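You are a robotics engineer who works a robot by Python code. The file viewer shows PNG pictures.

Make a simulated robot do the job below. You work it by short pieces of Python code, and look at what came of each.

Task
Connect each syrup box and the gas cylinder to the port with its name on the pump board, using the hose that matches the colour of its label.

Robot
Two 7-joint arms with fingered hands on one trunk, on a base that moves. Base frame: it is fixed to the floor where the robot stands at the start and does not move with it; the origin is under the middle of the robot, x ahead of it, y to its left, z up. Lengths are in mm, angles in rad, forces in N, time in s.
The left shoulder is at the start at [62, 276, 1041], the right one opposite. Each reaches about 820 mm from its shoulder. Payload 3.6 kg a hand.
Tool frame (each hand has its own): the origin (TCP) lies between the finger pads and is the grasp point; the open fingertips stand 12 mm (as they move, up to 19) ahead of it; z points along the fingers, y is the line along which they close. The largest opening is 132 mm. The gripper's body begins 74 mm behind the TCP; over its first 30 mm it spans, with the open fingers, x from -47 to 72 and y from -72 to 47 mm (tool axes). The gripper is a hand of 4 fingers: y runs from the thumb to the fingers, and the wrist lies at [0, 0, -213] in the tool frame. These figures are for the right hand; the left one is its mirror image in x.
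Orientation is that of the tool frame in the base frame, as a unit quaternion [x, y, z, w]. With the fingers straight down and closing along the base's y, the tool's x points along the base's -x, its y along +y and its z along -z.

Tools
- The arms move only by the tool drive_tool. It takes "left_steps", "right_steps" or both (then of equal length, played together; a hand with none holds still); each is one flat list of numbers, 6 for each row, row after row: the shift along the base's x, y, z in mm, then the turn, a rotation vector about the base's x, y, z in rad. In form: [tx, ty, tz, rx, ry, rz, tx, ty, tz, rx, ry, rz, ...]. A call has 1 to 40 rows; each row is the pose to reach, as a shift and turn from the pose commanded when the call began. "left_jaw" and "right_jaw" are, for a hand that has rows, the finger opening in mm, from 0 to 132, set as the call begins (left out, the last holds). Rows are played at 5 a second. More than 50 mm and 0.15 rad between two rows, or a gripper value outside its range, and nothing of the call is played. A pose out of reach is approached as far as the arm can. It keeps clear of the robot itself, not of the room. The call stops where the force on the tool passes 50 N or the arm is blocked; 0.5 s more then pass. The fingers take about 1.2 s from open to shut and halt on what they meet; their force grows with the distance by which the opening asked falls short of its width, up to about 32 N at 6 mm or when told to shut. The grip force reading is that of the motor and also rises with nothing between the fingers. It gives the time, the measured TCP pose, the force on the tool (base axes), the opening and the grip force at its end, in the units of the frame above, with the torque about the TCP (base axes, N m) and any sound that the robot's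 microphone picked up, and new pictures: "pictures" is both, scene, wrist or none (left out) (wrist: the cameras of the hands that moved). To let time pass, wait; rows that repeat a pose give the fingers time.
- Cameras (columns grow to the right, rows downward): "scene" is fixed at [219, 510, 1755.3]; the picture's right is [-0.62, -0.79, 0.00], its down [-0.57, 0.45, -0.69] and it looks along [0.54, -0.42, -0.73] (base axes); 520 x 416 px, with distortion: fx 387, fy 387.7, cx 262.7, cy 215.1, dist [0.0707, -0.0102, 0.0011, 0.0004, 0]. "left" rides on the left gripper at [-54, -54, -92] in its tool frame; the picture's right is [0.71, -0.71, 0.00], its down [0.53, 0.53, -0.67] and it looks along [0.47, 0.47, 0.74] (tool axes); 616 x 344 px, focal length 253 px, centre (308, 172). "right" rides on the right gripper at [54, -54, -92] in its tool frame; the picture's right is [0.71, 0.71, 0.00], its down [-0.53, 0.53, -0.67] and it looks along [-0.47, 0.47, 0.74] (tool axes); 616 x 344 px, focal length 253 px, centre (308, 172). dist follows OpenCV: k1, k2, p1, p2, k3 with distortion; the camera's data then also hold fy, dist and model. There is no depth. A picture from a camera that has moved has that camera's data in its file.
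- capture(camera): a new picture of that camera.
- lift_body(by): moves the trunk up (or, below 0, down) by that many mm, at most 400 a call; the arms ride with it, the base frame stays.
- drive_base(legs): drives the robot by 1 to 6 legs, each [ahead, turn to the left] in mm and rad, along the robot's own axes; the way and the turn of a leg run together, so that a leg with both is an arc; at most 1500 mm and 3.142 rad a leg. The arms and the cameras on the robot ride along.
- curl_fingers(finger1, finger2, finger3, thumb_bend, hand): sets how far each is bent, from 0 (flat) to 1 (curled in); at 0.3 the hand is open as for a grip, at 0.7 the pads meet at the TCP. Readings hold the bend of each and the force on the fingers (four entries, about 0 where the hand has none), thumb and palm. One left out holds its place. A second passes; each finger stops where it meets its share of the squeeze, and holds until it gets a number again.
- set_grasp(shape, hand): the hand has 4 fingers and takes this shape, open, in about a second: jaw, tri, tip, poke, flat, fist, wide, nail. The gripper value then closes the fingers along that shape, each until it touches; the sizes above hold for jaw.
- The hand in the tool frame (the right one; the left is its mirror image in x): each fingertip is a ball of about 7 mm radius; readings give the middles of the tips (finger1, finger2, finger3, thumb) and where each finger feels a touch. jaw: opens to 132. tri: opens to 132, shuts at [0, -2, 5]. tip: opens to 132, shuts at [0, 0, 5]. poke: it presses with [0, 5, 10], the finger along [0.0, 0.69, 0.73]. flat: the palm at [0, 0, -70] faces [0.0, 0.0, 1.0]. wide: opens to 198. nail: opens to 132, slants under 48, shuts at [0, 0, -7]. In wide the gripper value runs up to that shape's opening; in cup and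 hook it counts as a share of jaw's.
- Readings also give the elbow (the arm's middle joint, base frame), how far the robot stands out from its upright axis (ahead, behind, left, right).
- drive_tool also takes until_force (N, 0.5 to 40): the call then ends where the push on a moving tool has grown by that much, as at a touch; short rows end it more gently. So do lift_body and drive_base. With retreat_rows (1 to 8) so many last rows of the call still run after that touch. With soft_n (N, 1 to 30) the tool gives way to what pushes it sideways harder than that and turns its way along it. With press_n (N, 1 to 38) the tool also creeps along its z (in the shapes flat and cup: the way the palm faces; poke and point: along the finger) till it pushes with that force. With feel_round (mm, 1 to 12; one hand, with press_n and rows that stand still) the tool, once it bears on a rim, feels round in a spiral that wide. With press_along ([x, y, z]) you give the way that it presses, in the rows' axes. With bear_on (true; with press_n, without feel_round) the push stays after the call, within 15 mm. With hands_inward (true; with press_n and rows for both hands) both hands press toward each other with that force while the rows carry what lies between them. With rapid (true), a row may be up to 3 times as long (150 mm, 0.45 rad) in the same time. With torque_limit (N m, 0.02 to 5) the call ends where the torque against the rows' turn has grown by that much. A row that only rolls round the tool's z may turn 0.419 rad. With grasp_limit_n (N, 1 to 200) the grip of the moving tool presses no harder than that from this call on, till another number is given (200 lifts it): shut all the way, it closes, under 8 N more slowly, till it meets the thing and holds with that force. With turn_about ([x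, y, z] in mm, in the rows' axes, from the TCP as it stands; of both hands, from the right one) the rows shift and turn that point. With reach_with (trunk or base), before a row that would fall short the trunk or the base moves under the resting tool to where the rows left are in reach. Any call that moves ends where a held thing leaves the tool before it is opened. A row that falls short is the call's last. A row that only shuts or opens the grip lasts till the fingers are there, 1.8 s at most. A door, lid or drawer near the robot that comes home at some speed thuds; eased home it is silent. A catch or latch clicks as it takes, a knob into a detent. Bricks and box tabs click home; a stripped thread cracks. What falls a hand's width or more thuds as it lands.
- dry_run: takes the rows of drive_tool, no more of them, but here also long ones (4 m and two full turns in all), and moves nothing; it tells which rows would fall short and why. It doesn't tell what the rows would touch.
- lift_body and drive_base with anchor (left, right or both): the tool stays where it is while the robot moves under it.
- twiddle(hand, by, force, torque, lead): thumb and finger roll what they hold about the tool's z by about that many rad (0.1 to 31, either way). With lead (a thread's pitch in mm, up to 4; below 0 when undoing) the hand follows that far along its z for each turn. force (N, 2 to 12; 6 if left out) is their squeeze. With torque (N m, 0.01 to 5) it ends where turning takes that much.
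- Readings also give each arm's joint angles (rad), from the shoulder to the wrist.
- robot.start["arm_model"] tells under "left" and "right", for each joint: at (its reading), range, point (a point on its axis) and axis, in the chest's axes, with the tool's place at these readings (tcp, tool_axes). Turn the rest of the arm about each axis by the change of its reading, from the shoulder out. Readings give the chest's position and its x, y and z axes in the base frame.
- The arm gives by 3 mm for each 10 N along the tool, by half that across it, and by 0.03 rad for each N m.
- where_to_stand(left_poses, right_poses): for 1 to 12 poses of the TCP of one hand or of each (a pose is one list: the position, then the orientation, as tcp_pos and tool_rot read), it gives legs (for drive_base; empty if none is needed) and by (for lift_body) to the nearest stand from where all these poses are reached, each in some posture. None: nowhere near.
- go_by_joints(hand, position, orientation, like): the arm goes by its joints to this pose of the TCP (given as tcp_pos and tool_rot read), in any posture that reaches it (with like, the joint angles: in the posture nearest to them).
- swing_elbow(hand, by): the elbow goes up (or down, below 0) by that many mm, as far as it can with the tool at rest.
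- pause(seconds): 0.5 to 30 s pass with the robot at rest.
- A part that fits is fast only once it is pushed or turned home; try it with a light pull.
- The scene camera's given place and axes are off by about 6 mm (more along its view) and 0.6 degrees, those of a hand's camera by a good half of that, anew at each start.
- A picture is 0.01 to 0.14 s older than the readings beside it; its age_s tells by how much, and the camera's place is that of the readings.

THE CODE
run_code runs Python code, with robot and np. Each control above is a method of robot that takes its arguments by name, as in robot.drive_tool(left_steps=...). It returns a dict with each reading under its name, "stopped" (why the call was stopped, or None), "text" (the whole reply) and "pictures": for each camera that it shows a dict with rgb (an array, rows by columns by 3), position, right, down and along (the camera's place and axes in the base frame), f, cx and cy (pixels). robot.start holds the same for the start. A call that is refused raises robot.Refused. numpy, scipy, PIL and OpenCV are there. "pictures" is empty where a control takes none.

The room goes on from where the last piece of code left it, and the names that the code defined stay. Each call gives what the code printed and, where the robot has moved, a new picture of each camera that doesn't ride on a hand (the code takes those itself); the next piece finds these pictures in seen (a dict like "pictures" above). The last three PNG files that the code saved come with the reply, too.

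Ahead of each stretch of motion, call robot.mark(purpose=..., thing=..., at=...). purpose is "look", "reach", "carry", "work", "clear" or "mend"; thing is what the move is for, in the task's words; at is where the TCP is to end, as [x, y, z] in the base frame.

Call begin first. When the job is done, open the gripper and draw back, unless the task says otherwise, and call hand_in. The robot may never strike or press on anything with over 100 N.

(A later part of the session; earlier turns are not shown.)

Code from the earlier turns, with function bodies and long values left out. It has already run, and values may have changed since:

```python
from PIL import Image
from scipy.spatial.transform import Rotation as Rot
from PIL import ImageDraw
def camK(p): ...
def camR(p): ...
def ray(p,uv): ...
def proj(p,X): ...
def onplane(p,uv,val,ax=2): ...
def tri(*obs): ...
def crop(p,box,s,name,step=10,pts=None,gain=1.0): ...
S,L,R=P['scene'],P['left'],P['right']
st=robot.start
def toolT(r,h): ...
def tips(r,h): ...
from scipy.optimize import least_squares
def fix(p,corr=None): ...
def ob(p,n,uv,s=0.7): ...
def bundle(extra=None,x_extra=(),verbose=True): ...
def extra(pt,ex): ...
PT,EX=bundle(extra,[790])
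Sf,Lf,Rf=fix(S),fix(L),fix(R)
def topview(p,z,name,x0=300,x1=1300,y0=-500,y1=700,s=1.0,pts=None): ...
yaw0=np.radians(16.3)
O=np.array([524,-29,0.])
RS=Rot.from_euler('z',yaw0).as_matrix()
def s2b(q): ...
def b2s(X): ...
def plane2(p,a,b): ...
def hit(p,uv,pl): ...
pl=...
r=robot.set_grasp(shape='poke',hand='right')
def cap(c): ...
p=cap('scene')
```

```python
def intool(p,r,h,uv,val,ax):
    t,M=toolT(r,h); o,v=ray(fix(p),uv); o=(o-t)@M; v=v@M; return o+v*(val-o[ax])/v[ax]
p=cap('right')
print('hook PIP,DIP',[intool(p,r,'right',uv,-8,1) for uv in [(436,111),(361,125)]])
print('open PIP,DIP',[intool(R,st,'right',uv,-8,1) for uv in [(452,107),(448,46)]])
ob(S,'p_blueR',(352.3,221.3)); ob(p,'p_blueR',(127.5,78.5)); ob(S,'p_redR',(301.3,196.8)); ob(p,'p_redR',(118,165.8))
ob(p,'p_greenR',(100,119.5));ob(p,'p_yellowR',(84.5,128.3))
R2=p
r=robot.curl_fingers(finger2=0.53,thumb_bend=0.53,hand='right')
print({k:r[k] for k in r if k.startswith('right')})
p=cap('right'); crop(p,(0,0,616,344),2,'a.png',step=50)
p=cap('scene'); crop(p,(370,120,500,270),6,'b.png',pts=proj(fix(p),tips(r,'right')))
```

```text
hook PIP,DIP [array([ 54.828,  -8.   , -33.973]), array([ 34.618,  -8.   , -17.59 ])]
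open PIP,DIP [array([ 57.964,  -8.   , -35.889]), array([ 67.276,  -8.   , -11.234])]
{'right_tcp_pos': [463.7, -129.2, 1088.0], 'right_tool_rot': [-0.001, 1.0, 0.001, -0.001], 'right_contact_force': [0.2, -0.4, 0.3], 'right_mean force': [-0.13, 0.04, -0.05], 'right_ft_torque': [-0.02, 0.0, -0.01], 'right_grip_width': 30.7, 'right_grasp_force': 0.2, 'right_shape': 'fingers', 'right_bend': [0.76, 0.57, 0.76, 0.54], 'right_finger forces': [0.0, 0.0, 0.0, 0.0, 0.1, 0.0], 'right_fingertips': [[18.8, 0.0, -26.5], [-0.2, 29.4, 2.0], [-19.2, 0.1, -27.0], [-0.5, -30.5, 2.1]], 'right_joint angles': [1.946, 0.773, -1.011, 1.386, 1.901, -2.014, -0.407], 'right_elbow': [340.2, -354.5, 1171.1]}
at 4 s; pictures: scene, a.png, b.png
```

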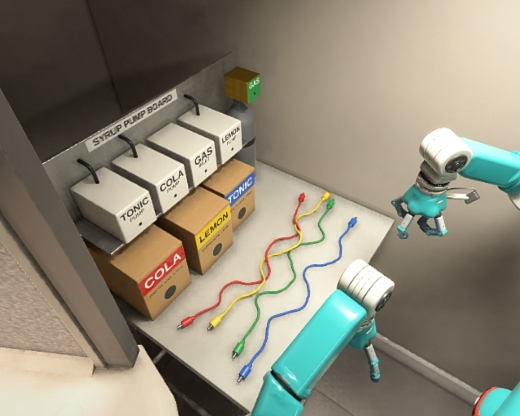

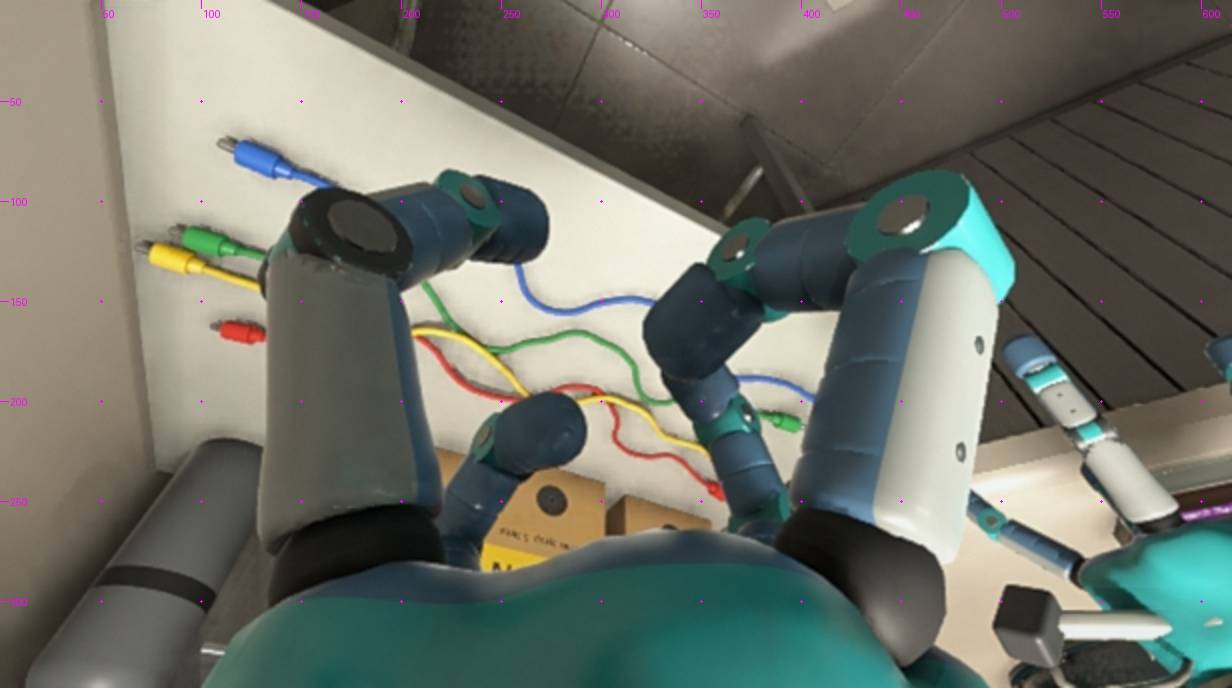

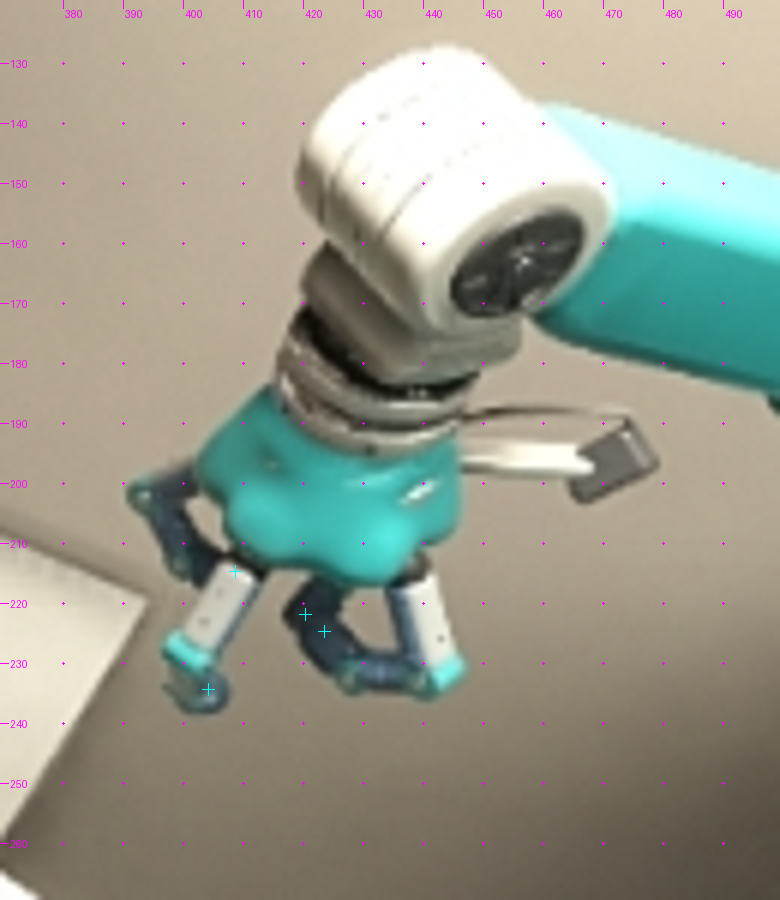

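```python
r=robot.curl_fingers(finger1=1.0,finger3=1.0,hand='right')
print({k:r[k] for k in r if k.startswith('right')})
p=cap('right'); crop(p,(0,0,616,344),2,'a.png',step=50)
q=cap('scene'); crop(q,(370,120,500,270),6,'b.png',pts=proj(fix(q),tips(r,'right')))
```

```text
{'right_tcp_pos': [463.5, -129.3, 1088.5], 'right_tool_rot': [0.0, 1.0, 0.001, -0.001], 'right_contact_force': [0.6, -0.9, -0.2], 'right_mean force': [-0.22, 0.25, 0.1], 'right_ft_torque': [0.0, 0.04, 0.0], 'right_grip_width': 25.4, 'right_grasp_force': 0.0, 'right_shape': 'fingers', 'right_bend': [0.79, 0.53, 0.8, 0.53], 'right_finger forces': [0.0, 0.0, 0.1, 0.0, 0.1, 0.0], 'right_fingertips': [[6.2, 0.2, -15.6], [-0.8, 33.2, 5.4], [-4.0, -0.2, -16.6], [0.4, -34.5, 5.1]], 'right_joint angles': [1.948, 0.773, -1.011, 1.386, 1.901, -2.014, -0.407], 'right_elbow': [340.2, -354.5, 1171.1]}
at 5 s; pictures: scene, a.png, b.png
```

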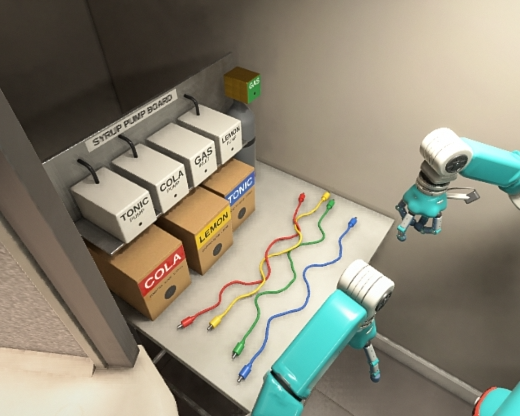

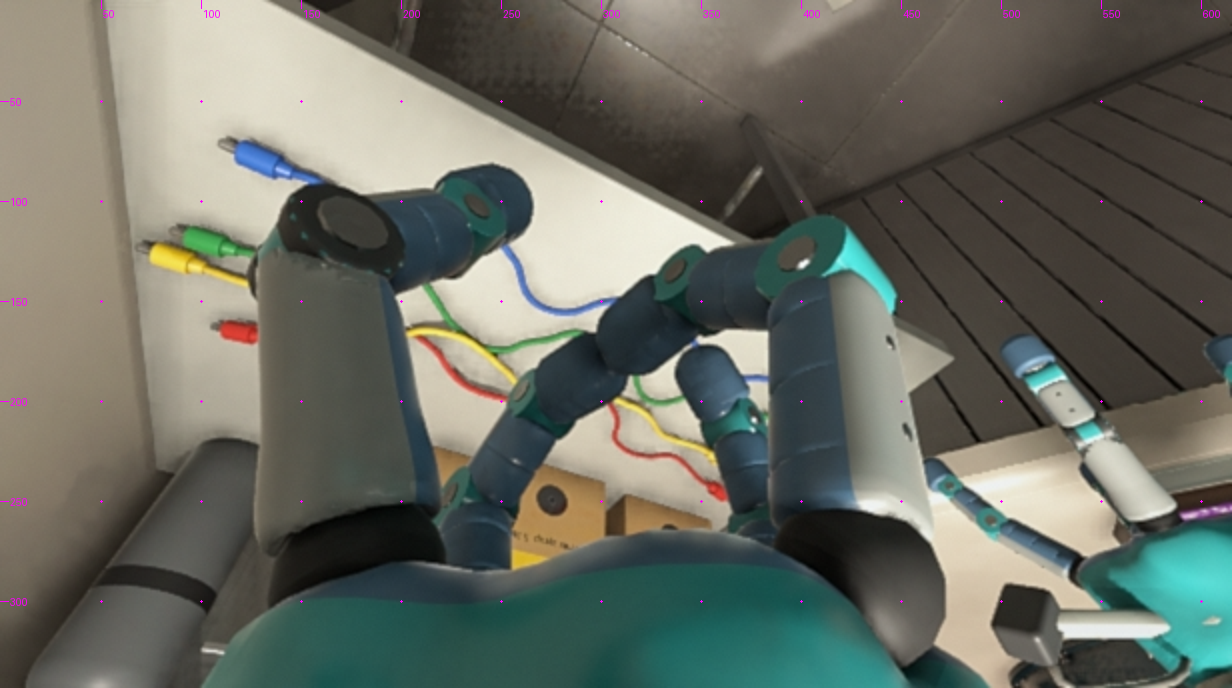

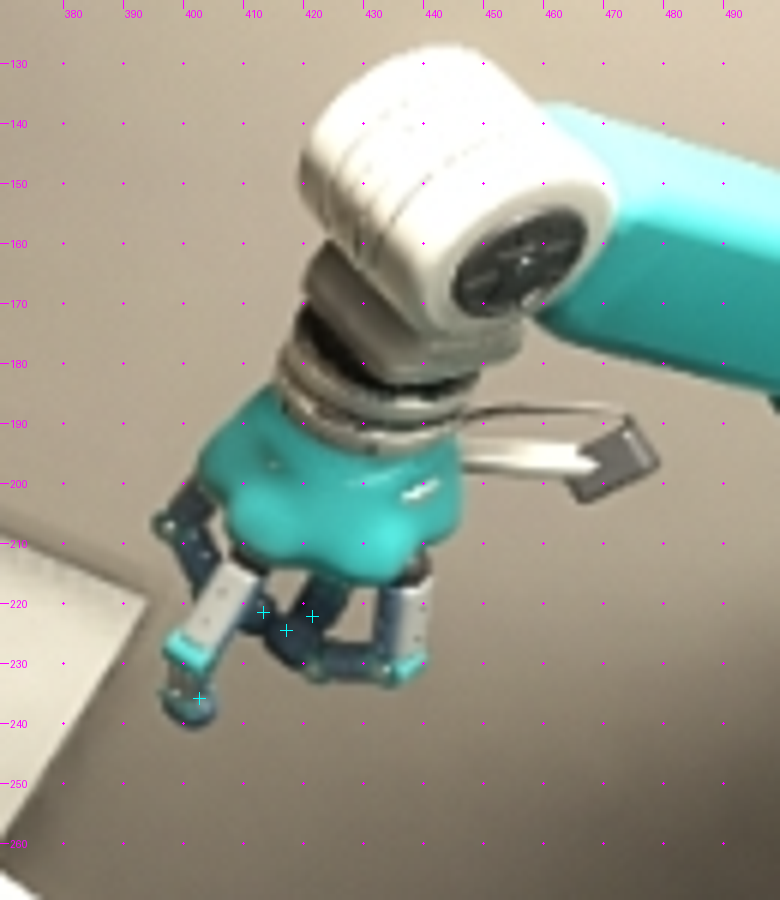

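```python
print('PIP,DIP',[intool(p,r,'right',uv,-8,1) for uv in [(398,127),(338,134),(227.5,245),(261,197)]])
print('thumb PIP,DIP',[intool(p,r,'right',uv,8,0) for uv in [(177,111),(238.5,102)]])
AM=st['arm_model']
def fk(h,q,chest):
    m=AM[h]; cp,cR=chest
    Rm=np.eye(3); t=np.zeros(3); pts=[]
    for i in range(7):
        pnt=np.array(m['point'][i]); ax=np.array(m['axis'][i]); ax=ax/np.linalg.norm(ax)
        pts.append(cp+cR@(Rm@pnt+t))
        Ri=Rot.from_rotvec(ax*(q[i]-m['at'][i])).as_matrix()
        t=t+Rm@(pnt-Ri@pnt); Rm=Rm@Ri
    T=np.array(m['tool_axes']).T
    return cp+cR@(Rm@np.array(m['tcp'])+t), cR@Rm@T, np.array(pts)
def chest_of(r): return np.array(r['chest position']),np.array(r['chest axes']).T
for h in ('left','right'): print(fk(h,r[h+'_joint angles'],chest_of(r))[:2],r[h+'_tcp_pos'])
def ik(h,pos,M,chest,q0,w=1.0,elb=None):
    rg=np.array(AM[h]['range']); q0=np.clip(q0,rg[:,0]+.011,rg[:,1]-.011)
    def f(q):
        a,B,pts=fk(h,q,chest)
        e=np.r_[(a-pos),Rot.from_matrix(B@M.T).as_rotvec()*300,w*(q-q0)]
        return e if elb is None else np.r_[e,elb(pts)]
    s=least_squares(f,q0,bounds=(rg[:,0]+.01,rg[:,1]-.01))
    return s.x,np.linalg.norm(s.fun[:6]),fk(h,s.x,chest)[2]
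def grip_R(h,adir,th,roll=0):
    # plug axis adir (base frame); camera side of the hand in front; th = lean of tool z from the vertical
    a=np.array(adir,float);a/=np.linalg.norm(a); up=np.array([0,0,1.]);up=up-a*(up@a);up/=np.linalg.norm(up)
    up=Rot.from_rotvec(a*roll).apply(up)
    z=a*np.sin(th)-up*np.cos(th); fr=a*np.cos(th)+up*np.sin(th)
    x=fr if h=='right' else -fr
    return np.c_[x,np.cross(z,x),z]
def sdir(deg): return RS@np.array([np.cos(np.radians(deg)),np.sin(np.radians(deg)),0])
TG={'left':[('redL',(309,292,813),69),('colabox',(368,267,848),0),('yelL',(247,252,813),85),('lembox',(354,86,848),0),('blueL',(106,310,813),92),('tonpump',(428,252,1066),0),('greenL',(155,272,813),99),('gasin',(428,16,1066),0)],
'right':[('blueR',(104,-272,813),-89),('tonbox',(388,-70,848),0),('redR',(298,-277,813),-72),('colapump',(428,134,1066),0),('yelR',(235,-328,813),-88),('lempump',(428,-103,1066),0),('greenR',(202,-305,813),-82),('reg',(458,-260,1160),0)]}
def chest_at(u,v,hd,dz):
    Rb=Rot.from_euler('z',yaw0+np.radians(hd)).as_matrix(); cp,cR=chest_of(st)
    return s2b([u,v,0])+Rb@(cp+[0,0,dz]),Rb@cR
ch=chest_at(-255,105,0,100)
for h,q0 in [('left',st['left_joint angles']),('right',[1.946,0.773,-1.012,1.386,1.899,-2.011,2.7]),('right',[1.946,0.773,-1.012,1.386,-1.24,2.0,-0.4])]:
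    print(h)
    for n,X,d in TG[h]:
        q,e,pts=ik(h,s2b(X),grip_R(h,sdir(d),np.radians(35)),ch,np.array(q0))
        print('  ',n,q,round(e,1),'elbow',b2s(pts[3]).round())
```

```text
PIP,DIP [array([ 46.191,  -8.   , -31.285]), array([ 26.098,  -8.   , -13.648]), array([-39.795,  -8.   , -31.561]), array([-19.38 ,  -8.   , -16.071])]
thumb PIP,DIP [array([  8.   , -54.134, -32.755]), array([  8.   , -40.712,  -8.975])]
(array([ 386.533,  157.612, 1003.51 ]), array([[-1.   ,  0.001, -0.002],
       [ 0.001,  1.   ,  0.001],
       [ 0.002,  0.001, -1.   ]])) [387.5, 158.3, 1002.8]
(array([ 463.319, -128.614, 1089.895]), array([[-1.   , -0.003,  0.   ],
       [-0.003,  1.   , -0.001],
       [-0.   , -0.   , -1.   ]])) [463.5, -129.3, 1088.5]
left
   redL [ 1.402  0.435 -1.428  1.229 -2.164  1.731  0.74 ] 0.0 elbow [ 110.  410. 1064.]
   colabox [ 1.304  0.732 -1.288  1.555 -2.342  1.174 -0.325] 0.0 elbow [  88.  505. 1070.]
   yelL [ 1.403  0.339 -1.409  1.254 -2.027  1.901  1.101] 0.0 elbow [ 109.  381. 1056.]
   lembox [ 1.519  0.248 -1.432  1.182 -2.28   1.215 -0.156] 0.0 elbow [ 113.  343. 1083.]
   blueL [ 1.298  0.606 -1.461  1.929 -1.862  1.997  1.654] 0.0 elbow [  95.  470. 1049.]
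   tonpump [ 1.703  0.691 -1.172  1.223 -1.96   1.359 -0.659] 0.0 elbow [ 107.  456. 1189.]
   greenL [ 1.339  0.467 -1.41   1.604 -1.839  1.997  1.578] 0.0 elbow [ 104.  426. 1048.]
   gasin [ 2.016 -0.117 -1.485  0.195 -1.63   1.193 -0.797] 18.8 elbow [  57.  198. 1193.]
right
   blueR [ 0.28  -0.228  0.14   2.14  -0.975 -1.997  2.539] 0.0 elbow [-134. -105.  826.]
   tonbox [ 1.347  0.74  -1.343  1.471  0.86  -1.092  2.775] 0.0 elbow [  91. -293. 1082.]
   redR [ 0.707  0.385 -0.235  1.484 -0.119 -1.945  2.992] 0.0 elbow [   2. -259.  901.]
   colapump [ 1.947  0.137 -1.384  0.571  1.355 -1.259  2.461] 0.0 elbow [  93.  -60. 1207.]
   yelR [ 0.592  0.15   0.157  1.621 -0.573 -1.997  2.796] 0.0 elbow [ -31. -207.  864.]
   lempump [ 1.685  0.849 -1.216  1.299  1.253 -1.298  2.422] 0.0 elbow [  91. -291. 1195.]
   greenR [ 0.481  0.051  0.145  1.827 -0.655 -1.997  2.649] 0.0 elbow [ -65. -183.  842.]
   reg [ 1.789  0.966 -1.171  0.859  1.456 -1.337  1.867] 0.0 elbow [  70. -314. 1234.]
right
   blueR [ 1.053  1.135 -1.333  2.174 -2.122  1.906  1.276] 0.0 elbow [   2. -409. 1069.]
   tonbox [ 1.352  0.741 -1.352  1.471 -2.279  1.088 -0.362] 0.0 elbow [  91. -292. 1084.]
   redR [ 1.267  0.925 -1.41   1.507 -2.202  1.591  0.626] 0.0 elbow [  61. -348. 1083.]
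   colapump [ 1.948  0.138 -1.386  0.572 -1.784  1.258 -0.68 ] 0.0 elbow [  93.  -60. 1207.]
   yelR [ 1.195  1.076 -1.38   1.647 -2.123  1.684  0.856] 0.0 elbow [  29. -388. 1088.]
   lempump [ 1.687  0.85  -1.221  1.299 -1.886  1.296 -0.718] 0.0 elbow [  91. -291. 1196.]
   greenR [ 1.147  1.115 -1.359  1.856 -2.178  1.729  0.906] 0.0 elbow [  17. -399. 1085.]
   reg [ 1.79   0.966 -1.173  0.859 -1.684  1.336 -1.274] 0.0 elbow [  70. -314. 1234.]
at 5 s; pictures: none, as the robot has not moved
```

```python
robot.mark(purpose="reach",thing="red hose's left plug",at=[736,335,816])
r=robot.curl_fingers(finger1=1.0,finger2=0.55,thumb_bend=0.55,hand='left')
def show(r,h): print({k[len(h)+1:]:r[k] for k in r if k.startswith(h+'_')},'stopped:',r['stopped'],'t',r['time_s'])
show(r,'left')
p=cap('left'); crop(p,(0,0,616,344),2,'a.png',step=50)
```

```text
{'tcp_pos': [386.6, 156.4, 1003.8], 'tool_rot': [0.0, 1.0, -0.001, -0.001], 'contact_force': [0.5, 0.6, 0.3], 'mean force': [-0.13, 0.15, 0.0], 'ft_torque': [0.01, 0.01, -0.01], 'grip_width': 32.7, 'grasp_force': 0.1, 'shape': 'fingers', 'bend': [0.93, 0.55, 0.3, 0.55], 'finger forces': [0.0, 0.0, 0.1, 0.1, 0.1, 0.1], 'fingertips': [[18.7, 0.2, -25.9], [0.2, 32.3, 4.7], [73.3, 0.1, 4.7], [-0.2, -30.9, 4.5]], 'joint angles': [1.649, 0.904, -0.826, 1.936, -1.234, 1.958, -0.091], 'elbow': [334.5, 416.1, 1103.2]} stopped: None t 7.0
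at 7 s; pictures: scene, a.png
```

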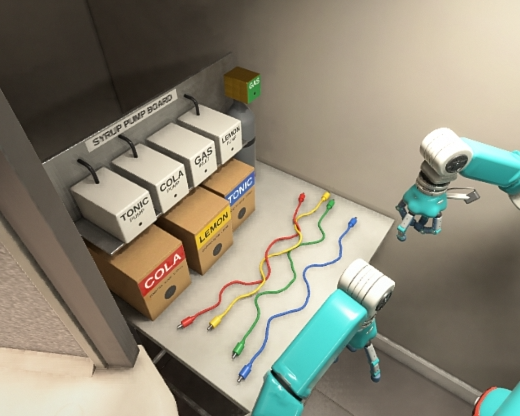

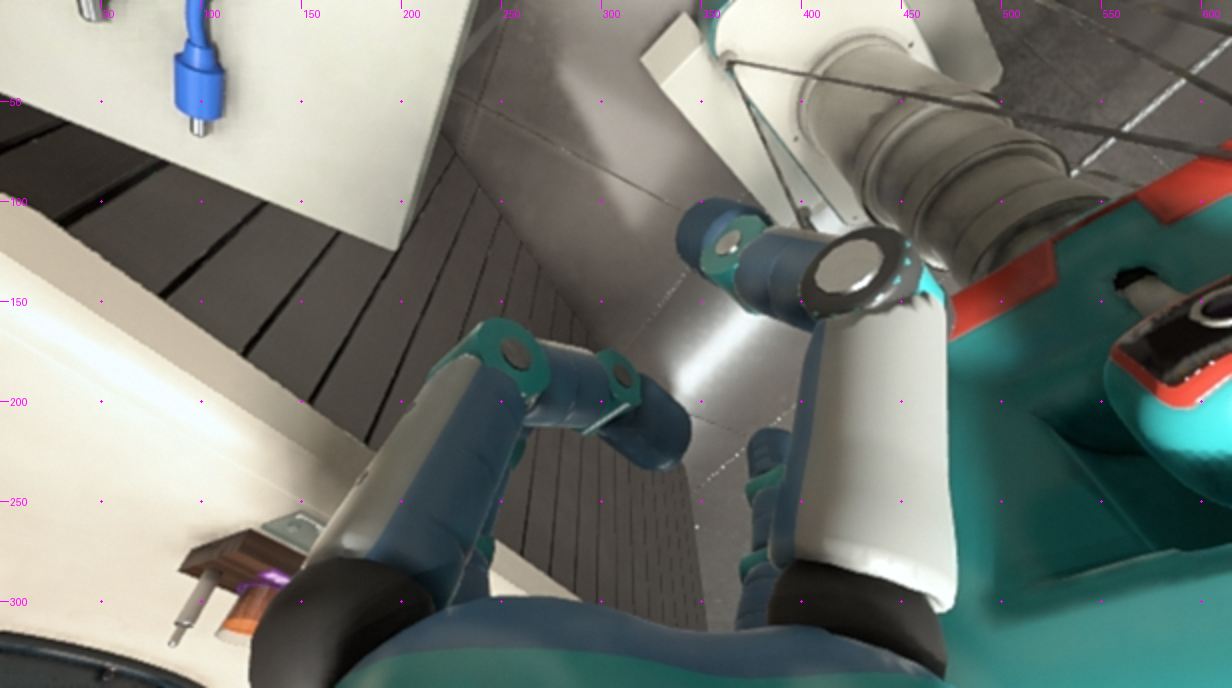

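```python
print('left f1 PIP,DIP',[intool(p,r,'left',uv,-8,1) for uv in [(257,176),(311,186)]])
PT,EX=bundle(extra,[803]); print(EX)
Sf,Lf,Rf=fix(S),fix(L),fix(R)
print('counter things',[b2s(onplane(Lf,uv,850)).round() for uv in [(120,280),(88,320),(150,255),(60,325)]])
for dz in (0,120):
  ch=chest_at(-258,141,0,dz)
  for h,q0 in [('left',st['left_joint angles']),('right',[1.946,0.773,-1.012,1.386,-1.24,2.0,-0.4])]:
    print(h,dz)
    for n,X,d in TG[h]:
        q,e,pts=ik(h,s2b(X),grip_R(h,sdir(d),np.radians(32)),ch,np.array(q0))
        print('  ',n,q,round(e,1),'elbow',b2s(pts[3]).round())
# plug profile overlay
def plug_outline(p,C,a,prof):
    # C: centre of the body's front face; a: axis toward the nipple; prof: [(s,r)]
    a=np.array(a,float)/np.linalg.norm(a); v=C-p['position']; n=np.cross(a,v);n/=np.linalg.norm(n); m=np.cross(n,a)
    segs=[]
    for sg in (1,-1): segs.append(proj(p,[C+a*s+sg*n*r for s,r in prof]))
    ph=np.linspace(0,2*np.pi,33)
    for s,r in prof: segs.append(proj(p,C+a*s+r*(np.outer(np.cos(ph),n)+np.outer(np.sin(ph),m))))
    return segs
def crop2(p,box,s,name,segs=(),pts=None,step=10,gain=1.0):
    box=tuple(int(b) for b in box)
    crop(p,box,s,name,step=step,pts=pts,gain=gain); im=Image.open(name); d=ImageDraw.Draw(im)
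    for sg in segs: d.line([((u-box[0]+.5)*s,(v-box[1]+.5)*s) for u,v in sg],fill=(255,255,0) if gain==1.0 else (0,255,255),width=1)
    im.save(name)
a=PT['p_blueLtip']-PT['p_blueL'];a[2]=0;a/=np.linalg.norm(a)
PROF=[(14,3.7),(0,3.7),(0,10),(-26,10),(-26,6.5),(-37,4.8)]
crop2(p,(70,0,130,80),12,'a.png',plug_outline(fix(p),PT['p_blueL']+13*a,a,PROF))
```

```text
left f1 PIP,DIP [array([-25.785,  -8.   , -29.442]), array([ -1.771,  -8.   , -16.928])]
scene [ 0.443 -1.337  8.493] [-0.088  0.816  0.635]
left [ 3.922 -4.917  2.927] [-0.015  0.067  0.037]
right [ 2.778 -1.024  1.305] [-0.476 -0.013 -0.107]
ex [803.137] cost 18.301684052397512
[803.137]
counter things [array([ 51., 787., 850.]), array([ 116., 1089.,  850.]), array([  8., 651., 850.]), array([ 186., 1171.,  850.])]
left 0
   redL [ 1.578  0.444 -1.35   1.249 -2.002  1.851  0.71 ] 0.0 elbow [ 117.  431. 1022.]
   colabox [ 1.504  0.698 -1.223  1.515 -2.114  1.342 -0.398] 0.0 elbow [ 102.  513. 1027.]
   yelL [ 1.592  0.349 -1.335  1.276 -1.849  1.997  1.109] 0.0 elbow [ 116.  401. 1018.]
   lembox [ 1.722  0.193 -1.349  1.049 -2.049  1.322 -0.293] 0.0 elbow [ 108.  343. 1044.]
   blueL [ 1.561  0.617 -1.395  1.973 -1.554  1.997  1.72 ] 0.0 elbow [ 110.  484. 1032.]
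   tonpump [ 1.95   0.517 -1.176  0.816 -1.801  1.48  -0.857] 0.0 elbow [  99.  418. 1150.]
   greenL [ 1.601  0.487 -1.397  1.642 -1.556  1.997  1.637] 0.0 elbow [ 116.  442. 1032.]
   gasin [ 2.178 -0.079 -1.532  0.194 -1.458  1.276 -0.83 ] 63.1 elbow [  39.  231. 1138.]
right 0
   blueR [ 1.276  1.415 -1.298  2.285 -1.86   1.856  1.136] 0.0 elbow [ -37. -405. 1059.]
   tonbox [ 1.48   0.887 -1.259  1.516 -2.027  1.214 -0.544] 0.0 elbow [  80. -283. 1039.]
   redR [ 1.392  1.113 -1.333  1.586 -2.04   1.656  0.469] 0.0 elbow [  37. -345. 1041.]
   colapump [ 2.122  0.091 -1.412  0.196 -1.557  1.383 -1.009] 6.8 elbow [  65.    4. 1150.]
   yelR [ 1.337  1.276 -1.325  1.715 -1.958  1.732  0.696] 0.0 elbow [  -0. -380. 1050.]
   lempump [ 1.862  0.845 -1.189  1.03  -1.723  1.45  -0.975] 0.0 elbow [  80. -239. 1146.]
   greenR [ 1.304  1.336 -1.3    1.931 -1.973  1.747  0.746] 0.0 elbow [ -16. -392. 1052.]
   reg [ 2.071  0.754 -1.435  0.195 -1.434  1.45  -1.674] 22.0 elbow [  73. -196. 1193.]
left 120
   redL [ 1.41   0.323 -1.443  1.08  -2.128  1.663  0.724] 0.0 elbow [ 106.  412. 1075.]
   colabox [ 1.34   0.608 -1.332  1.418 -2.291  1.162 -0.331] 0.0 elbow [  97.  503. 1085.]
   yelL [ 1.41   0.232 -1.423  1.11  -2.014  1.822  1.082] 0.0 elbow [ 102.  385. 1068.]
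   lembox [ 1.547  0.082 -1.464  0.914 -2.174  1.143 -0.245] 0.0 elbow [  98.  328. 1098.]
   blueL [ 1.239  0.503 -1.41   1.833 -1.93   1.997  1.631] 0.0 elbow [  89.  482. 1042.]
   tonpump [ 1.728  0.569 -1.209  1.086 -1.927  1.352 -0.669] 0.0 elbow [ 112.  454. 1205.]
   greenL [ 1.286  0.362 -1.353  1.499 -1.923  1.988  1.55 ] 0.0 elbow [  96.  435. 1044.]
   gasin [ 2.002 -0.16  -1.529  0.195 -1.576  1.165 -0.764] 43.2 elbow [  49.  225. 1202.]
right 120
   blueR [ 0.99   1.242 -1.332  2.138 -2.169  1.749  1.17 ] 0.0 elbow [ -28. -395. 1099.]
   tonbox [ 1.313  0.786 -1.347  1.42  -2.207  1.032 -0.468] 0.0 elbow [  80. -272. 1098.]
   redR [ 1.214  0.977 -1.394  1.446 -2.187  1.477  0.538] 0.0 elbow [  44. -328. 1097.]
   colapump [ 1.883  0.25  -1.364  0.706 -1.794  1.278 -0.677] 0.0 elbow [ 103.  -61. 1219.]
   yelR [ 1.142  1.13  -1.371  1.58  -2.118  1.556  0.764] 0.0 elbow [  11. -366. 1106.]
   lempump [ 1.642  0.891 -1.216  1.259 -1.838  1.282 -0.814] 0.0 elbow [  83. -271. 1206.]
   greenR [ 1.09   1.184 -1.35   1.797 -2.182  1.59   0.815] 0.0 elbow [  -5. -380. 1105.]
   reg [ 1.774  0.944 -1.187  0.701 -1.637  1.344 -1.42 ] 0.0 elbow [  71. -273. 1248.]
at 7 s; pictures: a.png
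```

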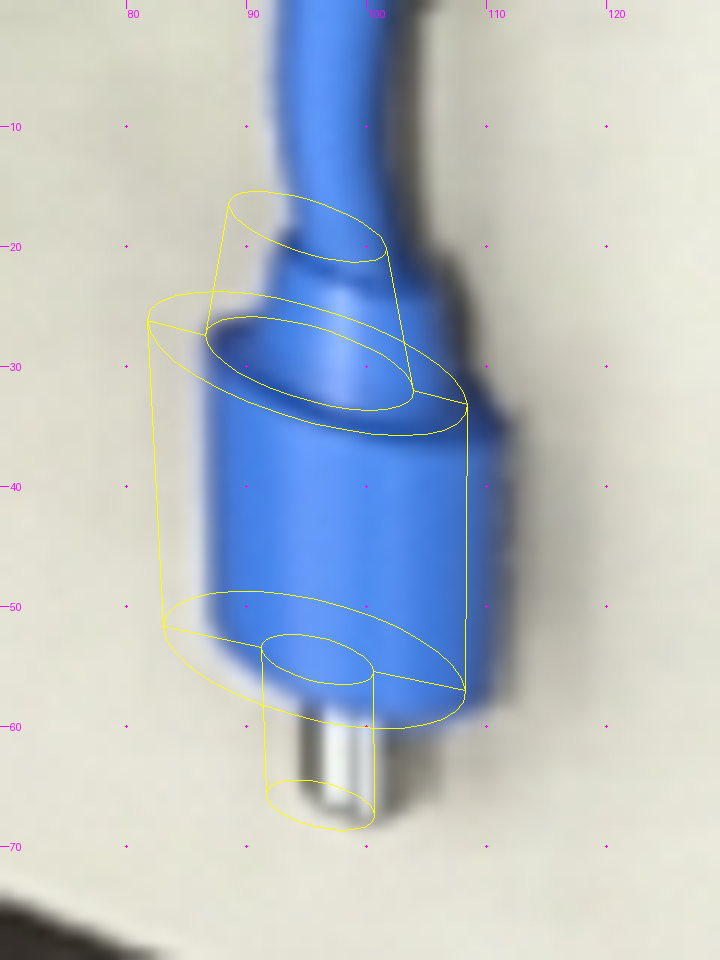

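```python
FT=np.array([-1,-1,0])/np.sqrt(2); ST=np.array([1,-1,0])/np.sqrt(2); ZT=np.array([0,0,1.])
def gripM(adir,th,roll=0):
    a=np.array(adir,float);a/=np.linalg.norm(a); up=np.array([0,0,1.]);up=up-a*(up@a);up/=np.linalg.norm(up)
    up=Rot.from_rotvec(a*roll).apply(up)
    z=a*np.sin(th)-up*np.cos(th); fr=a*np.cos(th)+up*np.sin(th); s=np.cross(z,fr)
    return np.c_[fr,s,z]@np.c_[FT,ST,ZT].T
CT=16.25*FT+5*ZT
ALL=TG['left']+TG['right']
TH=np.radians(25)
for (u,v,hd,dz) in [(-258,141,25,60),(-258,141,25,200),(-240,120,35,150),(-240,120,15,150)]:
    ch=chest_at(u,v,hd,dz); print('stand',u,v,hd,dz,'shoulder',b2s(fk('right',st['right_joint angles'],ch)[2][1]).round())
    for n,X,d in ALL:
        M=gripM(sdir(d),TH)
        q,e,pts=ik('right',s2b(X)-M@CT,M,ch,np.array([1.4,0.773,-1.2,1.386,1.0,-1.5,-1.5-np.radians(d)*0.7]))
        print('  %-9s'%n,q,round(e,1),'elbow',b2s(pts[3]).round())
```

```text
stand -258 141 25 60 shoulder [ -87.  -82. 1106.]
  redL      [ 1.153  0.715 -1.006  1.594  1.137 -1.213 -2.082] 0.0 elbow [212. -91. 994.]
  colabox   [ 1.362  0.557 -1.115  1.398  0.917 -1.583 -0.86 ] 0.0 elbow [ 215.  -19. 1033.]
  yelL      [ 1.064  0.856 -0.988  1.847  1.231 -1.203 -2.277] 0.0 elbow [ 206. -142.  993.]
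  lembox    [ 1.128  1.109 -1.047  1.976  0.987 -1.53  -0.827] 0.0 elbow [ 203. -200. 1048.]
  blueL     [ 1.071  0.594 -1.056  2.053  1.019 -1.37  -1.992] 0.0 elbow [196. -69. 955.]
  tonpump   [ 1.754  0.614 -1.02   1.048  1.154 -1.746 -1.204] 0.0 elbow [ 210.    2. 1162.]
  greenL    [ 1.058  0.772 -1.021  2.005  1.205 -1.26  -2.304] 0.0 elbow [ 204. -120.  978.]
  gasin     [ 1.491  1.318 -0.908  1.662  1.371 -1.712 -1.281] 0.0 elbow [ 190. -222. 1157.]
  blueR     [-0.551  2.556 -0.357  2.503  1.149 -0.647  0.866] 5.8 elbow [  99. -217. 1286.]
  tonbox    [ 1.066  1.583 -1.179  2.007  1.14  -1.118 -1.072] 0.0 elbow [ 135. -306. 1122.]
  redR      [ 1.054  1.817 -1.453  2.004  1.231 -1.262 -0.071] 0.0 elbow [  84. -341. 1158.]
  colapump  [ 1.613  0.976 -0.955  1.457  1.25  -1.783 -1.178] 0.0 elbow [ 222. -117. 1153.]
  yelR      [ 1.063  1.967 -1.58   2.075  1.289 -1.216  0.109] 0.0 elbow [  47. -355. 1182.]
  lempump   [ 1.415  1.657 -0.963  1.713  1.522 -1.538 -1.5  ] 0.0 elbow [ 126. -301. 1177.]
  greenR    [ 1.066  2.018 -1.611  2.265  1.183 -1.214  0.175] 0.0 elbow [  33. -359. 1190.]
  reg       [ 1.545  1.708 -0.898  1.159  1.514 -1.712 -2.089] 0.0 elbow [ 111. -307. 1196.]
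stand -258 141 25 200 shoulder [ -87.  -82. 1246.]
  redL      [ 0.988  0.57  -1.107  1.335  0.998 -0.957 -2.19 ] 0.0 elbow [ 182.  -75. 1070.]
  colabox   [ 1.179  0.421 -1.209  1.176  0.741 -1.334 -0.86 ] 0.0 elbow [ 188.   -6. 1102.]
  yelL      [ 0.889  0.716 -1.11   1.602  1.056 -0.967 -2.403] 0.0 elbow [ 177. -130. 1066.]
  lembox    [ 0.905  0.946 -1.135  1.782  0.7   -1.33  -0.816] 0.0 elbow [ 184. -188. 1109.]
  blueL     [ 0.843  0.509 -1.188  1.804  0.779 -1.131 -2.148] 0.0 elbow [ 152.  -82. 1026.]
  tonpump   [ 1.506  0.609 -1.076  1.206  1.035 -1.58  -1.071] 0.0 elbow [ 221.  -17. 1223.]
  greenL    [ 0.859  0.656 -1.155  1.759  0.996 -1.034 -2.456] 0.0 elbow [ 168. -119. 1050.]
  gasin     [ 1.236  1.318 -1.007  1.794  1.212 -1.443 -1.149] 0.0 elbow [ 187. -240. 1246.]
  blueR     [ 0.605  1.643 -1.571  2.287  0.751 -1.19   0.801] 0.0 elbow [  90. -347. 1228.]
  tonbox    [ 0.781  1.341 -1.164  1.814  0.824 -0.972 -0.979] 0.0 elbow [ 147. -288. 1173.]
  redR      [ 0.746  1.517 -1.399  1.762  1.001 -1.097  0.069] 0.0 elbow [ 121. -321. 1208.]
  colapump  [ 1.358  0.965 -1.022  1.589  1.101 -1.581 -1.059] 0.0 elbow [ 223. -136. 1223.]
  yelR      [ 0.728  1.635 -1.52   1.833  1.073 -1.023  0.302] 0.0 elbow [ 102. -338. 1235.]
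  lempump   [ 1.196  1.663 -1.136  1.849  1.371 -1.182 -1.346] 0.0 elbow [ 123. -312. 1291.]
  greenR    [ 0.699  1.657 -1.54   2.011  0.913 -1.053  0.409] 0.0 elbow [  96. -342. 1238.]
  reg       [ 1.332  1.874 -1.208  1.469  1.702 -1.219 -1.958] 0.0 elbow [  74. -339. 1327.]
stand -240 120 35 150 shoulder [ -33.  -70. 1196.]
  redL      [ 0.919  0.825 -1.036  1.694  0.941 -1.077 -1.918] 0.0 elbow [ 250.  -94. 1043.]
  colabox   [ 1.129  0.678 -1.129  1.54   0.78  -1.538 -0.683] 0.0 elbow [ 257.  -21. 1070.]
  yelL      [ 0.826  0.951 -1.04   1.923  0.998 -1.04  -2.122] 0.0 elbow [ 245. -140. 1047.]
  lembox    [ 0.863  1.212 -1.095  2.087  0.784 -1.427 -0.606] 0.0 elbow [ 249. -195. 1107.]
  blueL     [ 0.814  0.635 -1.106  2.059  0.738 -1.289 -1.917] 0.0 elbow [216. -65. 988.]
  tonpump   [ 1.488  0.867 -1.011  1.478  1.119 -1.743 -0.916] 0.0 elbow [ 279.  -28. 1196.]
  greenL    [ 0.81   0.834 -1.073  2.045  0.935 -1.135 -2.188] 0.0 elbow [ 236. -115. 1021.]
  gasin     [ 1.312  1.66  -1.07   2.015  1.384 -1.442 -1.031] 0.0 elbow [ 215. -253. 1254.]
  blueR     [ 1.312  1.848 -2.556  2.503  0.553 -1.073  1.082] 2.4 elbow [ 163. -311. 1246.]
  tonbox    [ 0.857  1.696 -1.364  2.125  0.821 -0.909 -0.698] 0.0 elbow [ 198. -286. 1212.]
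  redR      [ 0.832  1.848 -1.658  2.064  1.002 -0.98   0.27 ] 0.0 elbow [ 167. -310. 1240.]
  colapump  [ 1.357  1.241 -0.971  1.822  1.24  -1.68  -0.914] 0.0 elbow [ 272. -147. 1210.]
  yelR      [ 0.825  1.949 -1.804  2.11   1.031 -0.893  0.47 ] 0.0 elbow [ 144. -321. 1261.]
  lempump   [ 1.391  2.026 -1.326  2.056  1.499 -1.189 -1.308] 0.0 elbow [ 132. -319. 1289.]
  greenR    [ 0.798  1.954 -1.829  2.276  0.829 -0.944  0.602] 0.0 elbow [ 142. -322. 1262.]
  reg       [ 0.116  1.412  0.83   1.566  1.118 -1.997 -2.019] 0.0 elbow [ 160. -324. 1143.]
stand -240 120 15 150 shoulder [-110. -129. 1196.]
  redL      [ 1.168  0.319 -1.116  1.174  1.058 -1.049 -2.269] 0.0 elbow [ 164.  -74. 1042.]
  colabox   [ 1.374  0.134 -1.225  0.918  0.826 -1.333 -0.982] 0.0 elbow [ 157.    1. 1086.]
  yelL      [ 1.067  0.479 -1.116  1.49   1.109 -1.096 -2.45 ] 0.0 elbow [ 164. -133. 1029.]
  lembox    [ 1.112  0.709 -1.159  1.684  0.77  -1.444 -0.897] 0.0 elbow [ 176. -193. 1069.]
  blueL     [ 1.026  0.291 -1.208  1.698  0.891 -1.214 -2.194] 0.0 elbow [140. -85. 999.]
  tonpump   [ 1.74   0.243 -1.082  0.759  1.079 -1.538 -1.26 ] 0.0 elbow [ 171.    8. 1213.]
  greenL    [ 1.035  0.427 -1.162  1.656  1.077 -1.155 -2.498] 0.0 elbow [ 155. -122. 1014.]
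  gasin     [ 1.44   0.982 -0.989  1.6    1.191 -1.6   -1.223] 0.0 elbow [ 187. -234. 1197.]
  blueR     [ 0.785  1.533 -1.435  2.38   0.916 -1.469  0.683] 0.0 elbow [  54. -401. 1165.]
  tonbox    [ 0.978  1.113 -1.117  1.784  0.882 -1.197 -1.1  ] 0.0 elbow [ 137. -312. 1106.]
  redR      [ 0.912  1.357 -1.284  1.806  1.016 -1.376 -0.021] 0.0 elbow [  97. -366. 1142.]
  colapump  [ 1.57   0.647 -1.041  1.322  1.113 -1.63  -1.164] 0.0 elbow [ 204. -124. 1198.]
  yelR      [ 0.887  1.512 -1.373  1.909  1.1   -1.325  0.225] 0.0 elbow [  68. -391. 1172.]
  lempump   [ 1.321  1.301 -0.958  1.712  1.305 -1.473 -1.388] 0.0 elbow [ 138. -323. 1211.]
  greenR    [ 0.861  1.537 -1.394  2.089  1.002 -1.345  0.296] 0.0 elbow [  61. -396. 1174.]
  reg       [ 1.389  1.501 -0.885  1.347  1.488 -1.526 -1.909] 0.0 elbow [  98. -358. 1250.]
at 7 s; pictures: none, as the robot has not moved
```

```python
for (u,v,hd,dz) in [(-275,195,22,150),(-275,195,22,250),(-261,215,20,180)]:
    ch=chest_at(u,v,hd,dz); print('stand',u,v,hd,dz,'shoulder',b2s(fk('right',st['right_joint angles'],ch)[2][1]).round())
    for n,X,d in ALL:
        M=gripM(sdir(d),TH)
        q,e,pts=ik('right',s2b(X)-M@CT,M,ch,np.array([1.4,0.773,-1.2,1.386,1.0,-1.5,-1.5-np.radians(d)*0.7]))
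        print('  %-9s'%n,q,round(e,1),'elbow',b2s(pts[3]).round())
```

```text
stand -275 195 22 150 shoulder [-116.  -36. 1196.]
  redL      [ 1.022  0.696 -1.063  1.464  1.104 -1.03  -2.259] 0.0 elbow [ 166.  -74. 1046.]
  colabox   [ 1.212  0.555 -1.167  1.34   0.808 -1.397 -0.922] 0.0 elbow [ 178.   -8. 1077.]
  yelL      [ 0.928  0.848 -1.06   1.71   1.193 -1.025 -2.488] 0.0 elbow [ 155. -128. 1048.]
  lembox    [ 0.969  1.081 -1.107  1.838  0.834 -1.306 -0.928] 0.0 elbow [ 153. -181. 1099.]
  blueL     [ 0.891  0.663 -1.142  1.983  0.909 -1.181 -2.179] 0.0 elbow [ 143.  -84. 1008.]
  tonpump   [ 1.567  0.68  -1.044  1.205  1.102 -1.613 -1.186] 0.0 elbow [ 197.   -3. 1200.]
  greenL    [ 0.905  0.807 -1.109  1.898  1.136 -1.08  -2.516] 0.0 elbow [ 151. -120. 1035.]
  gasin     [ 1.308  1.351 -0.968  1.674  1.304 -1.472 -1.348] 0.0 elbow [ 146. -211. 1215.]
  blueR     [ 0.806  1.843 -1.675  2.277  0.892 -1.09   0.547] 0.0 elbow [  24. -316. 1238.]
  tonbox    [ 0.89   1.45  -1.192  1.781  1.021 -0.92  -1.18 ] 0.0 elbow [ 105. -263. 1162.]
  redR      [ 0.851  1.606 -1.413  1.698  1.131 -1.079 -0.158] 0.0 elbow [  75. -290. 1189.]
  colapump  [ 1.429  1.024 -0.99   1.528  1.183 -1.597 -1.214] 0.0 elbow [ 189. -117. 1199.]
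  yelR      [ 0.844  1.726 -1.535  1.756  1.215 -1.024  0.044] 0.0 elbow [  51. -305. 1214.]
  lempump   [ 1.247  1.648 -1.059  1.668  1.477 -1.264 -1.589] 0.0 elbow [  86. -272. 1246.]
  greenR    [ 0.845  1.782 -1.586  1.957  1.067 -1.012  0.148] 0.0 elbow [  40. -310. 1227.]
  reg       [ 1.32   1.693 -0.952  1.105  1.617 -1.44  -2.199] 0.0 elbow [  76. -276. 1262.]
stand -275 195 22 250 shoulder [-116.  -36. 1296.]
  redL      [ 0.929  0.551 -1.121  1.186  1.067 -0.836 -2.397] 0.0 elbow [ 142.  -48. 1102.]
  colabox   [ 1.104  0.421 -1.233  1.087  0.705 -1.187 -0.941] 0.0 elbow [ 154.   14. 1130.]
  yelL      [ 0.828  0.71  -1.129  1.456  1.13  -0.853 -2.626] 0.0 elbow [ 134. -106. 1102.]
  lembox    [ 0.838  0.931 -1.156  1.626  0.66  -1.147 -0.93 ] 0.0 elbow [ 139. -162. 1142.]
  blueL     [ 0.762  0.571 -1.222  1.732  0.79  -0.987 -2.303] 0.0 elbow [ 111.  -79. 1066.]
  tonpump   [ 1.409  0.643 -1.095  1.225  0.999 -1.472 -1.127] 0.0 elbow [ 195.   -8. 1247.]
  greenL    [ 0.793  0.688 -1.191  1.648  1.047 -0.908 -2.654] 0.0 elbow [ 126. -106. 1090.]
  gasin     [ 1.146  1.306 -1.042  1.695  1.17  -1.286 -1.267] 0.0 elbow [ 146. -214. 1276.]
  blueR     [ 0.519  1.555 -1.516  2.015  0.748 -1.047  0.632] 0.0 elbow [  49. -308. 1249.]
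  tonbox    [ 0.725  1.244 -1.161  1.569  0.842 -0.811 -1.161] 0.0 elbow [ 108. -244. 1192.]
  redR      [ 0.662  1.362 -1.331  1.446  1.001 -0.984 -0.134] 0.0 elbow [  87. -271. 1211.]
  colapump  [ 1.265  0.983 -1.048  1.547  1.057 -1.441 -1.151] 0.0 elbow [ 186. -122. 1251.]
  yelR      [ 0.619  1.47  -1.42   1.508  1.099 -0.935  0.09 ] 0.0 elbow [  70. -291. 1234.]
  lempump   [ 1.086  1.591 -1.143  1.691  1.349 -1.043 -1.49 ] 0.0 elbow [  94. -272. 1317.]
  greenR    [ 0.596  1.519 -1.46   1.712  0.929 -0.938  0.224] 0.0 elbow [  62. -299. 1245.]
  reg       [ 1.135  1.739 -1.101  1.254  1.726 -1.125 -2.134] 0.0 elbow [  63. -289. 1349.]
stand -261 215 20 180 shoulder [-110.  -22. 1226.]
  redL      [ 0.977  0.676 -1.094  1.46   1.069 -0.979 -2.277] 0.0 elbow [ 162.  -70. 1061.]
  colabox   [ 1.158  0.537 -1.189  1.359  0.756 -1.362 -0.91 ] 0.0 elbow [ 178.   -6. 1089.]
  yelL      [ 0.885  0.828 -1.098  1.697  1.155 -0.973 -2.518] 0.0 elbow [ 150. -124. 1065.]
  lembox    [ 0.915  1.054 -1.127  1.827  0.768 -1.258 -0.931] 0.0 elbow [ 148. -176. 1112.]
  blueL     [ 0.831  0.652 -1.184  1.971  0.846 -1.136 -2.211] 0.0 elbow [ 135.  -84. 1022.]
  tonpump   [ 1.505  0.692 -1.053  1.307  1.078 -1.588 -1.141] 0.0 elbow [ 205.   -9. 1212.]
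  greenL    [ 0.857  0.791 -1.152  1.884  1.086 -1.031 -2.549] 0.0 elbow [ 144. -118. 1051.]
  gasin     [ 1.254  1.359 -0.991  1.727  1.279 -1.402 -1.332] 0.0 elbow [ 143. -211. 1236.]
  blueR     [ 0.716  1.769 -1.65   2.2    0.818 -1.046  0.56 ] 0.0 elbow [  30. -305. 1247.]
  tonbox    [ 0.835  1.404 -1.193  1.748  0.96  -0.871 -1.185] 0.0 elbow [ 104. -254. 1175.]
  redR      [ 0.79   1.541 -1.396  1.636  1.08  -1.032 -0.166] 0.0 elbow [  77. -278. 1198.]
  colapump  [ 1.37   1.032 -1.003  1.6    1.156 -1.551 -1.186] 0.0 elbow [ 190. -120. 1215.]
  yelR      [ 0.773  1.654 -1.51   1.686  1.169 -0.975  0.037] 0.0 elbow [  56. -293. 1223.]
  lempump   [ 1.201  1.649 -1.093  1.702  1.457 -1.179 -1.586] 0.0 elbow [  83. -267. 1270.]
  greenR    [ 0.767  1.711 -1.562  1.887  1.009 -0.963  0.154] 0.0 elbow [  45. -298. 1236.]
  reg       [ 1.254  1.709 -0.988  1.155  1.671 -1.344 -2.209] 0.0 elbow [  69. -272. 1287.]
at 7 s; pictures: none, as the robot has not moved
```

```python
pl_=cap('left'); pr_=cap('right')
line=[s2b([-89,721,z]) for z in range(830,1350,50)]
line2=[s2b([50,496,z]) for z in range(830,1250,50)]
print(proj(fix(pl_),line).round(),proj(fix(pr_),line).round())
crop2(pl_,(0,100,400,344),3,'a.png',[proj(fix(pl_),line[:6]),proj(fix(pl_),line2[:4])],step=50)
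crop2(pr_,(400,100,616,344),4,'b.png',[proj(fix(pr_),line),proj(fix(pr_),line2)],step=50)
```

```text
[[197. 272.]
 [189. 296.]
 [180. 324.]
 [169. 357.]
 [156. 395.]
 [140. 442.]
 [121. 500.]
 [ 96. 572.]
 [ 65. 667.]
 [ 22. 794.]
 [-39. 977.]] [[ 620.  218.]
 [ 642.  237.]
 [ 666.  259.]
 [ 695.  285.]
 [ 729.  315.]
 [ 770.  351.]
 [ 819.  395.]
 [ 880.  449.]
 [ 957.  517.]
 [1058.  608.]
 [1197.  731.]]
at 7 s; pictures: a.png, b.png
```

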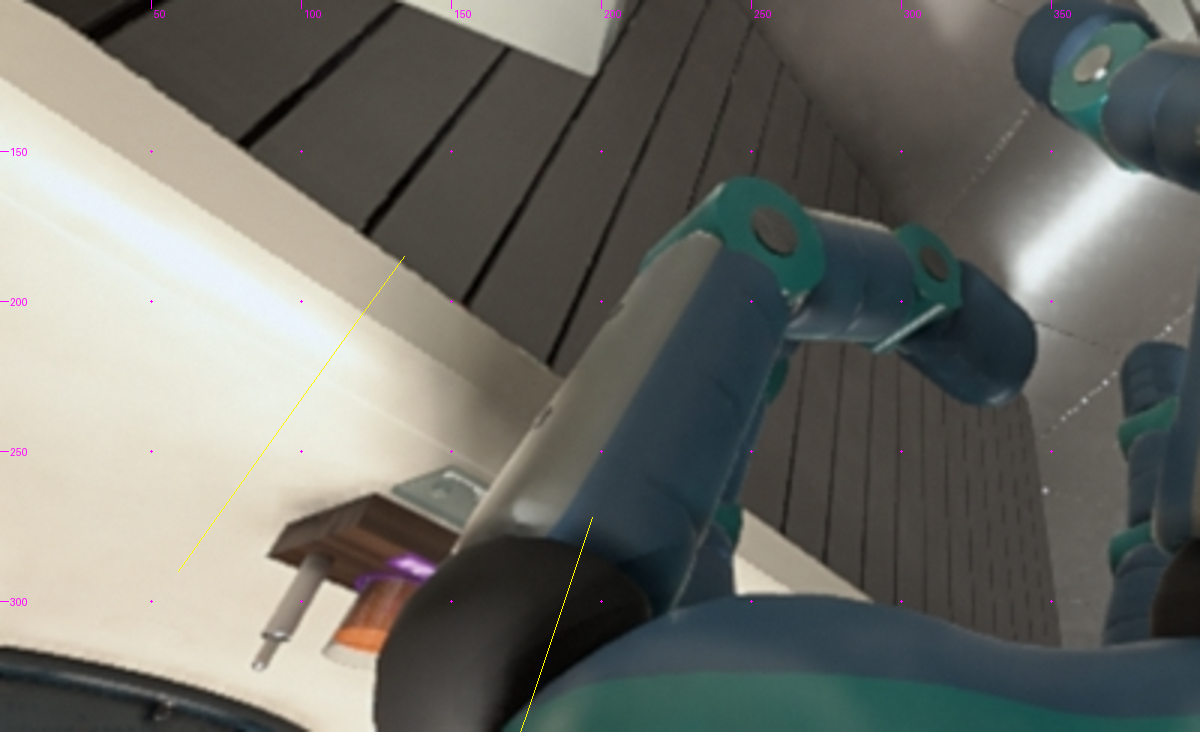

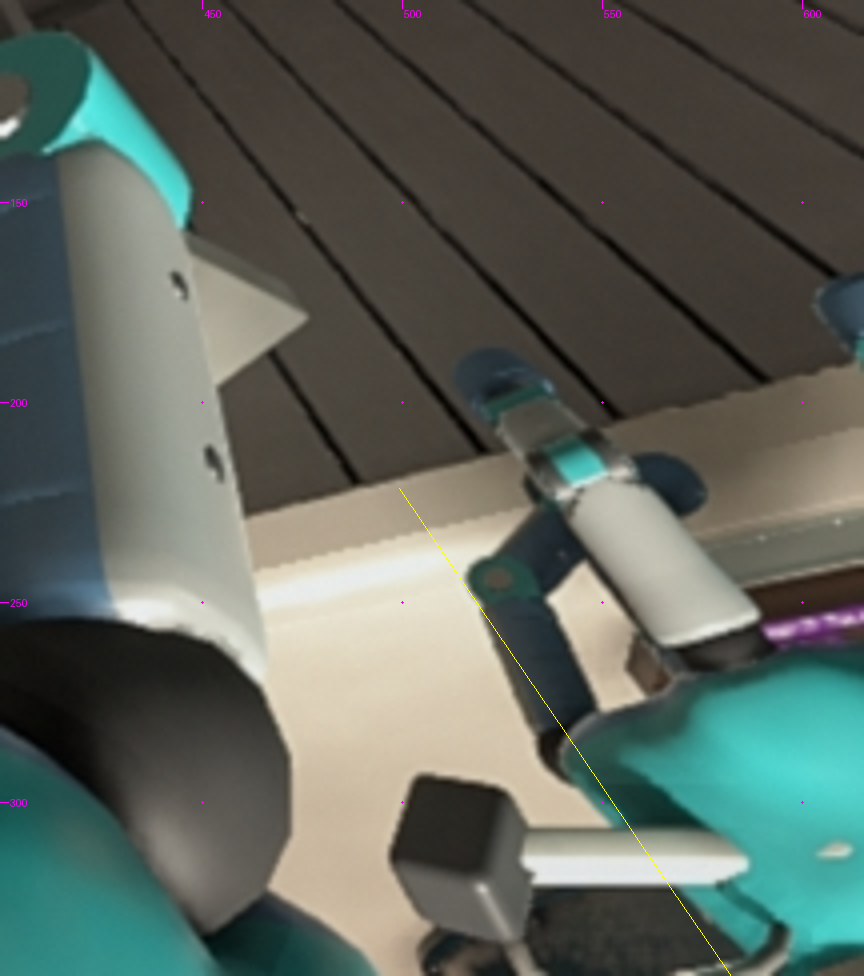

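```python
robot.mark(purpose="reach",thing="red hose's left plug",at=[736,335,816])
r=robot.set_grasp(shape='poke',hand='right')
r=robot.curl_fingers(finger3=0.52,thumb_bend=0.52,hand='right'); show(r,'right')
p=cap('right'); 
t,M=toolT(r,'right'); a_t=np.cos(TH)*FT+np.sin(TH)*ZT
PROF=[(13.5,3.5),(0,3.5),(0,9.25),(-25,9.25),(-25,6),(-34,5)]
crop2(p,(100,50,516,300),3,'a.png',plug_outline(fix(p),t+M@(CT+17*a_t),M@a_t,PROF),step=50)
r=robot.lift_body(by=200); print(r['stopped'],r['chest position'],r['chest axes'],r['right_tcp_pos'],r['left_tcp_pos'],r['stands out'])
```

```text
{'tcp_pos': [463.4, -129.3, 1088.5], 'tool_rot': [0.0, 1.0, 0.001, -0.001], 'contact_force': [-0.6, 1.1, -1.0], 'mean force': [-0.01, 0.05, 0.17], 'ft_torque': [0.02, 0.01, 0.02], 'grip_width': 37.7, 'grasp_force': 0.0, 'shape': 'fingers', 'bend': [0.77, 0.77, 0.68, 0.37], 'finger forces': [0.0, 0.1, 0.1, 0.0, 0.0, 0.0], 'fingertips': [[18.4, -0.2, -27.0], [-0.7, 18.2, -26.9], [-19.8, 0.0, -8.5], [-0.2, -36.6, 6.0]], 'joint angles': [1.948, 0.773, -1.011, 1.386, 1.901, -2.014, -0.407], 'elbow': [340.2, -354.5, 1171.1]} stopped: None t 9.2
None [2.5, -0.9, 1220.6] [[0.9999, 0.0, -0.0116], [0.0, 1.0, -0.0001], [0.0116, 0.0001, 0.9999]] [465.8, -129.4, 1286.8] [387.2, 157.4, 1202.9] [530.0, 250.0, 481.0, 417.0]
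at 12 s; pictures: scene, a.png
```

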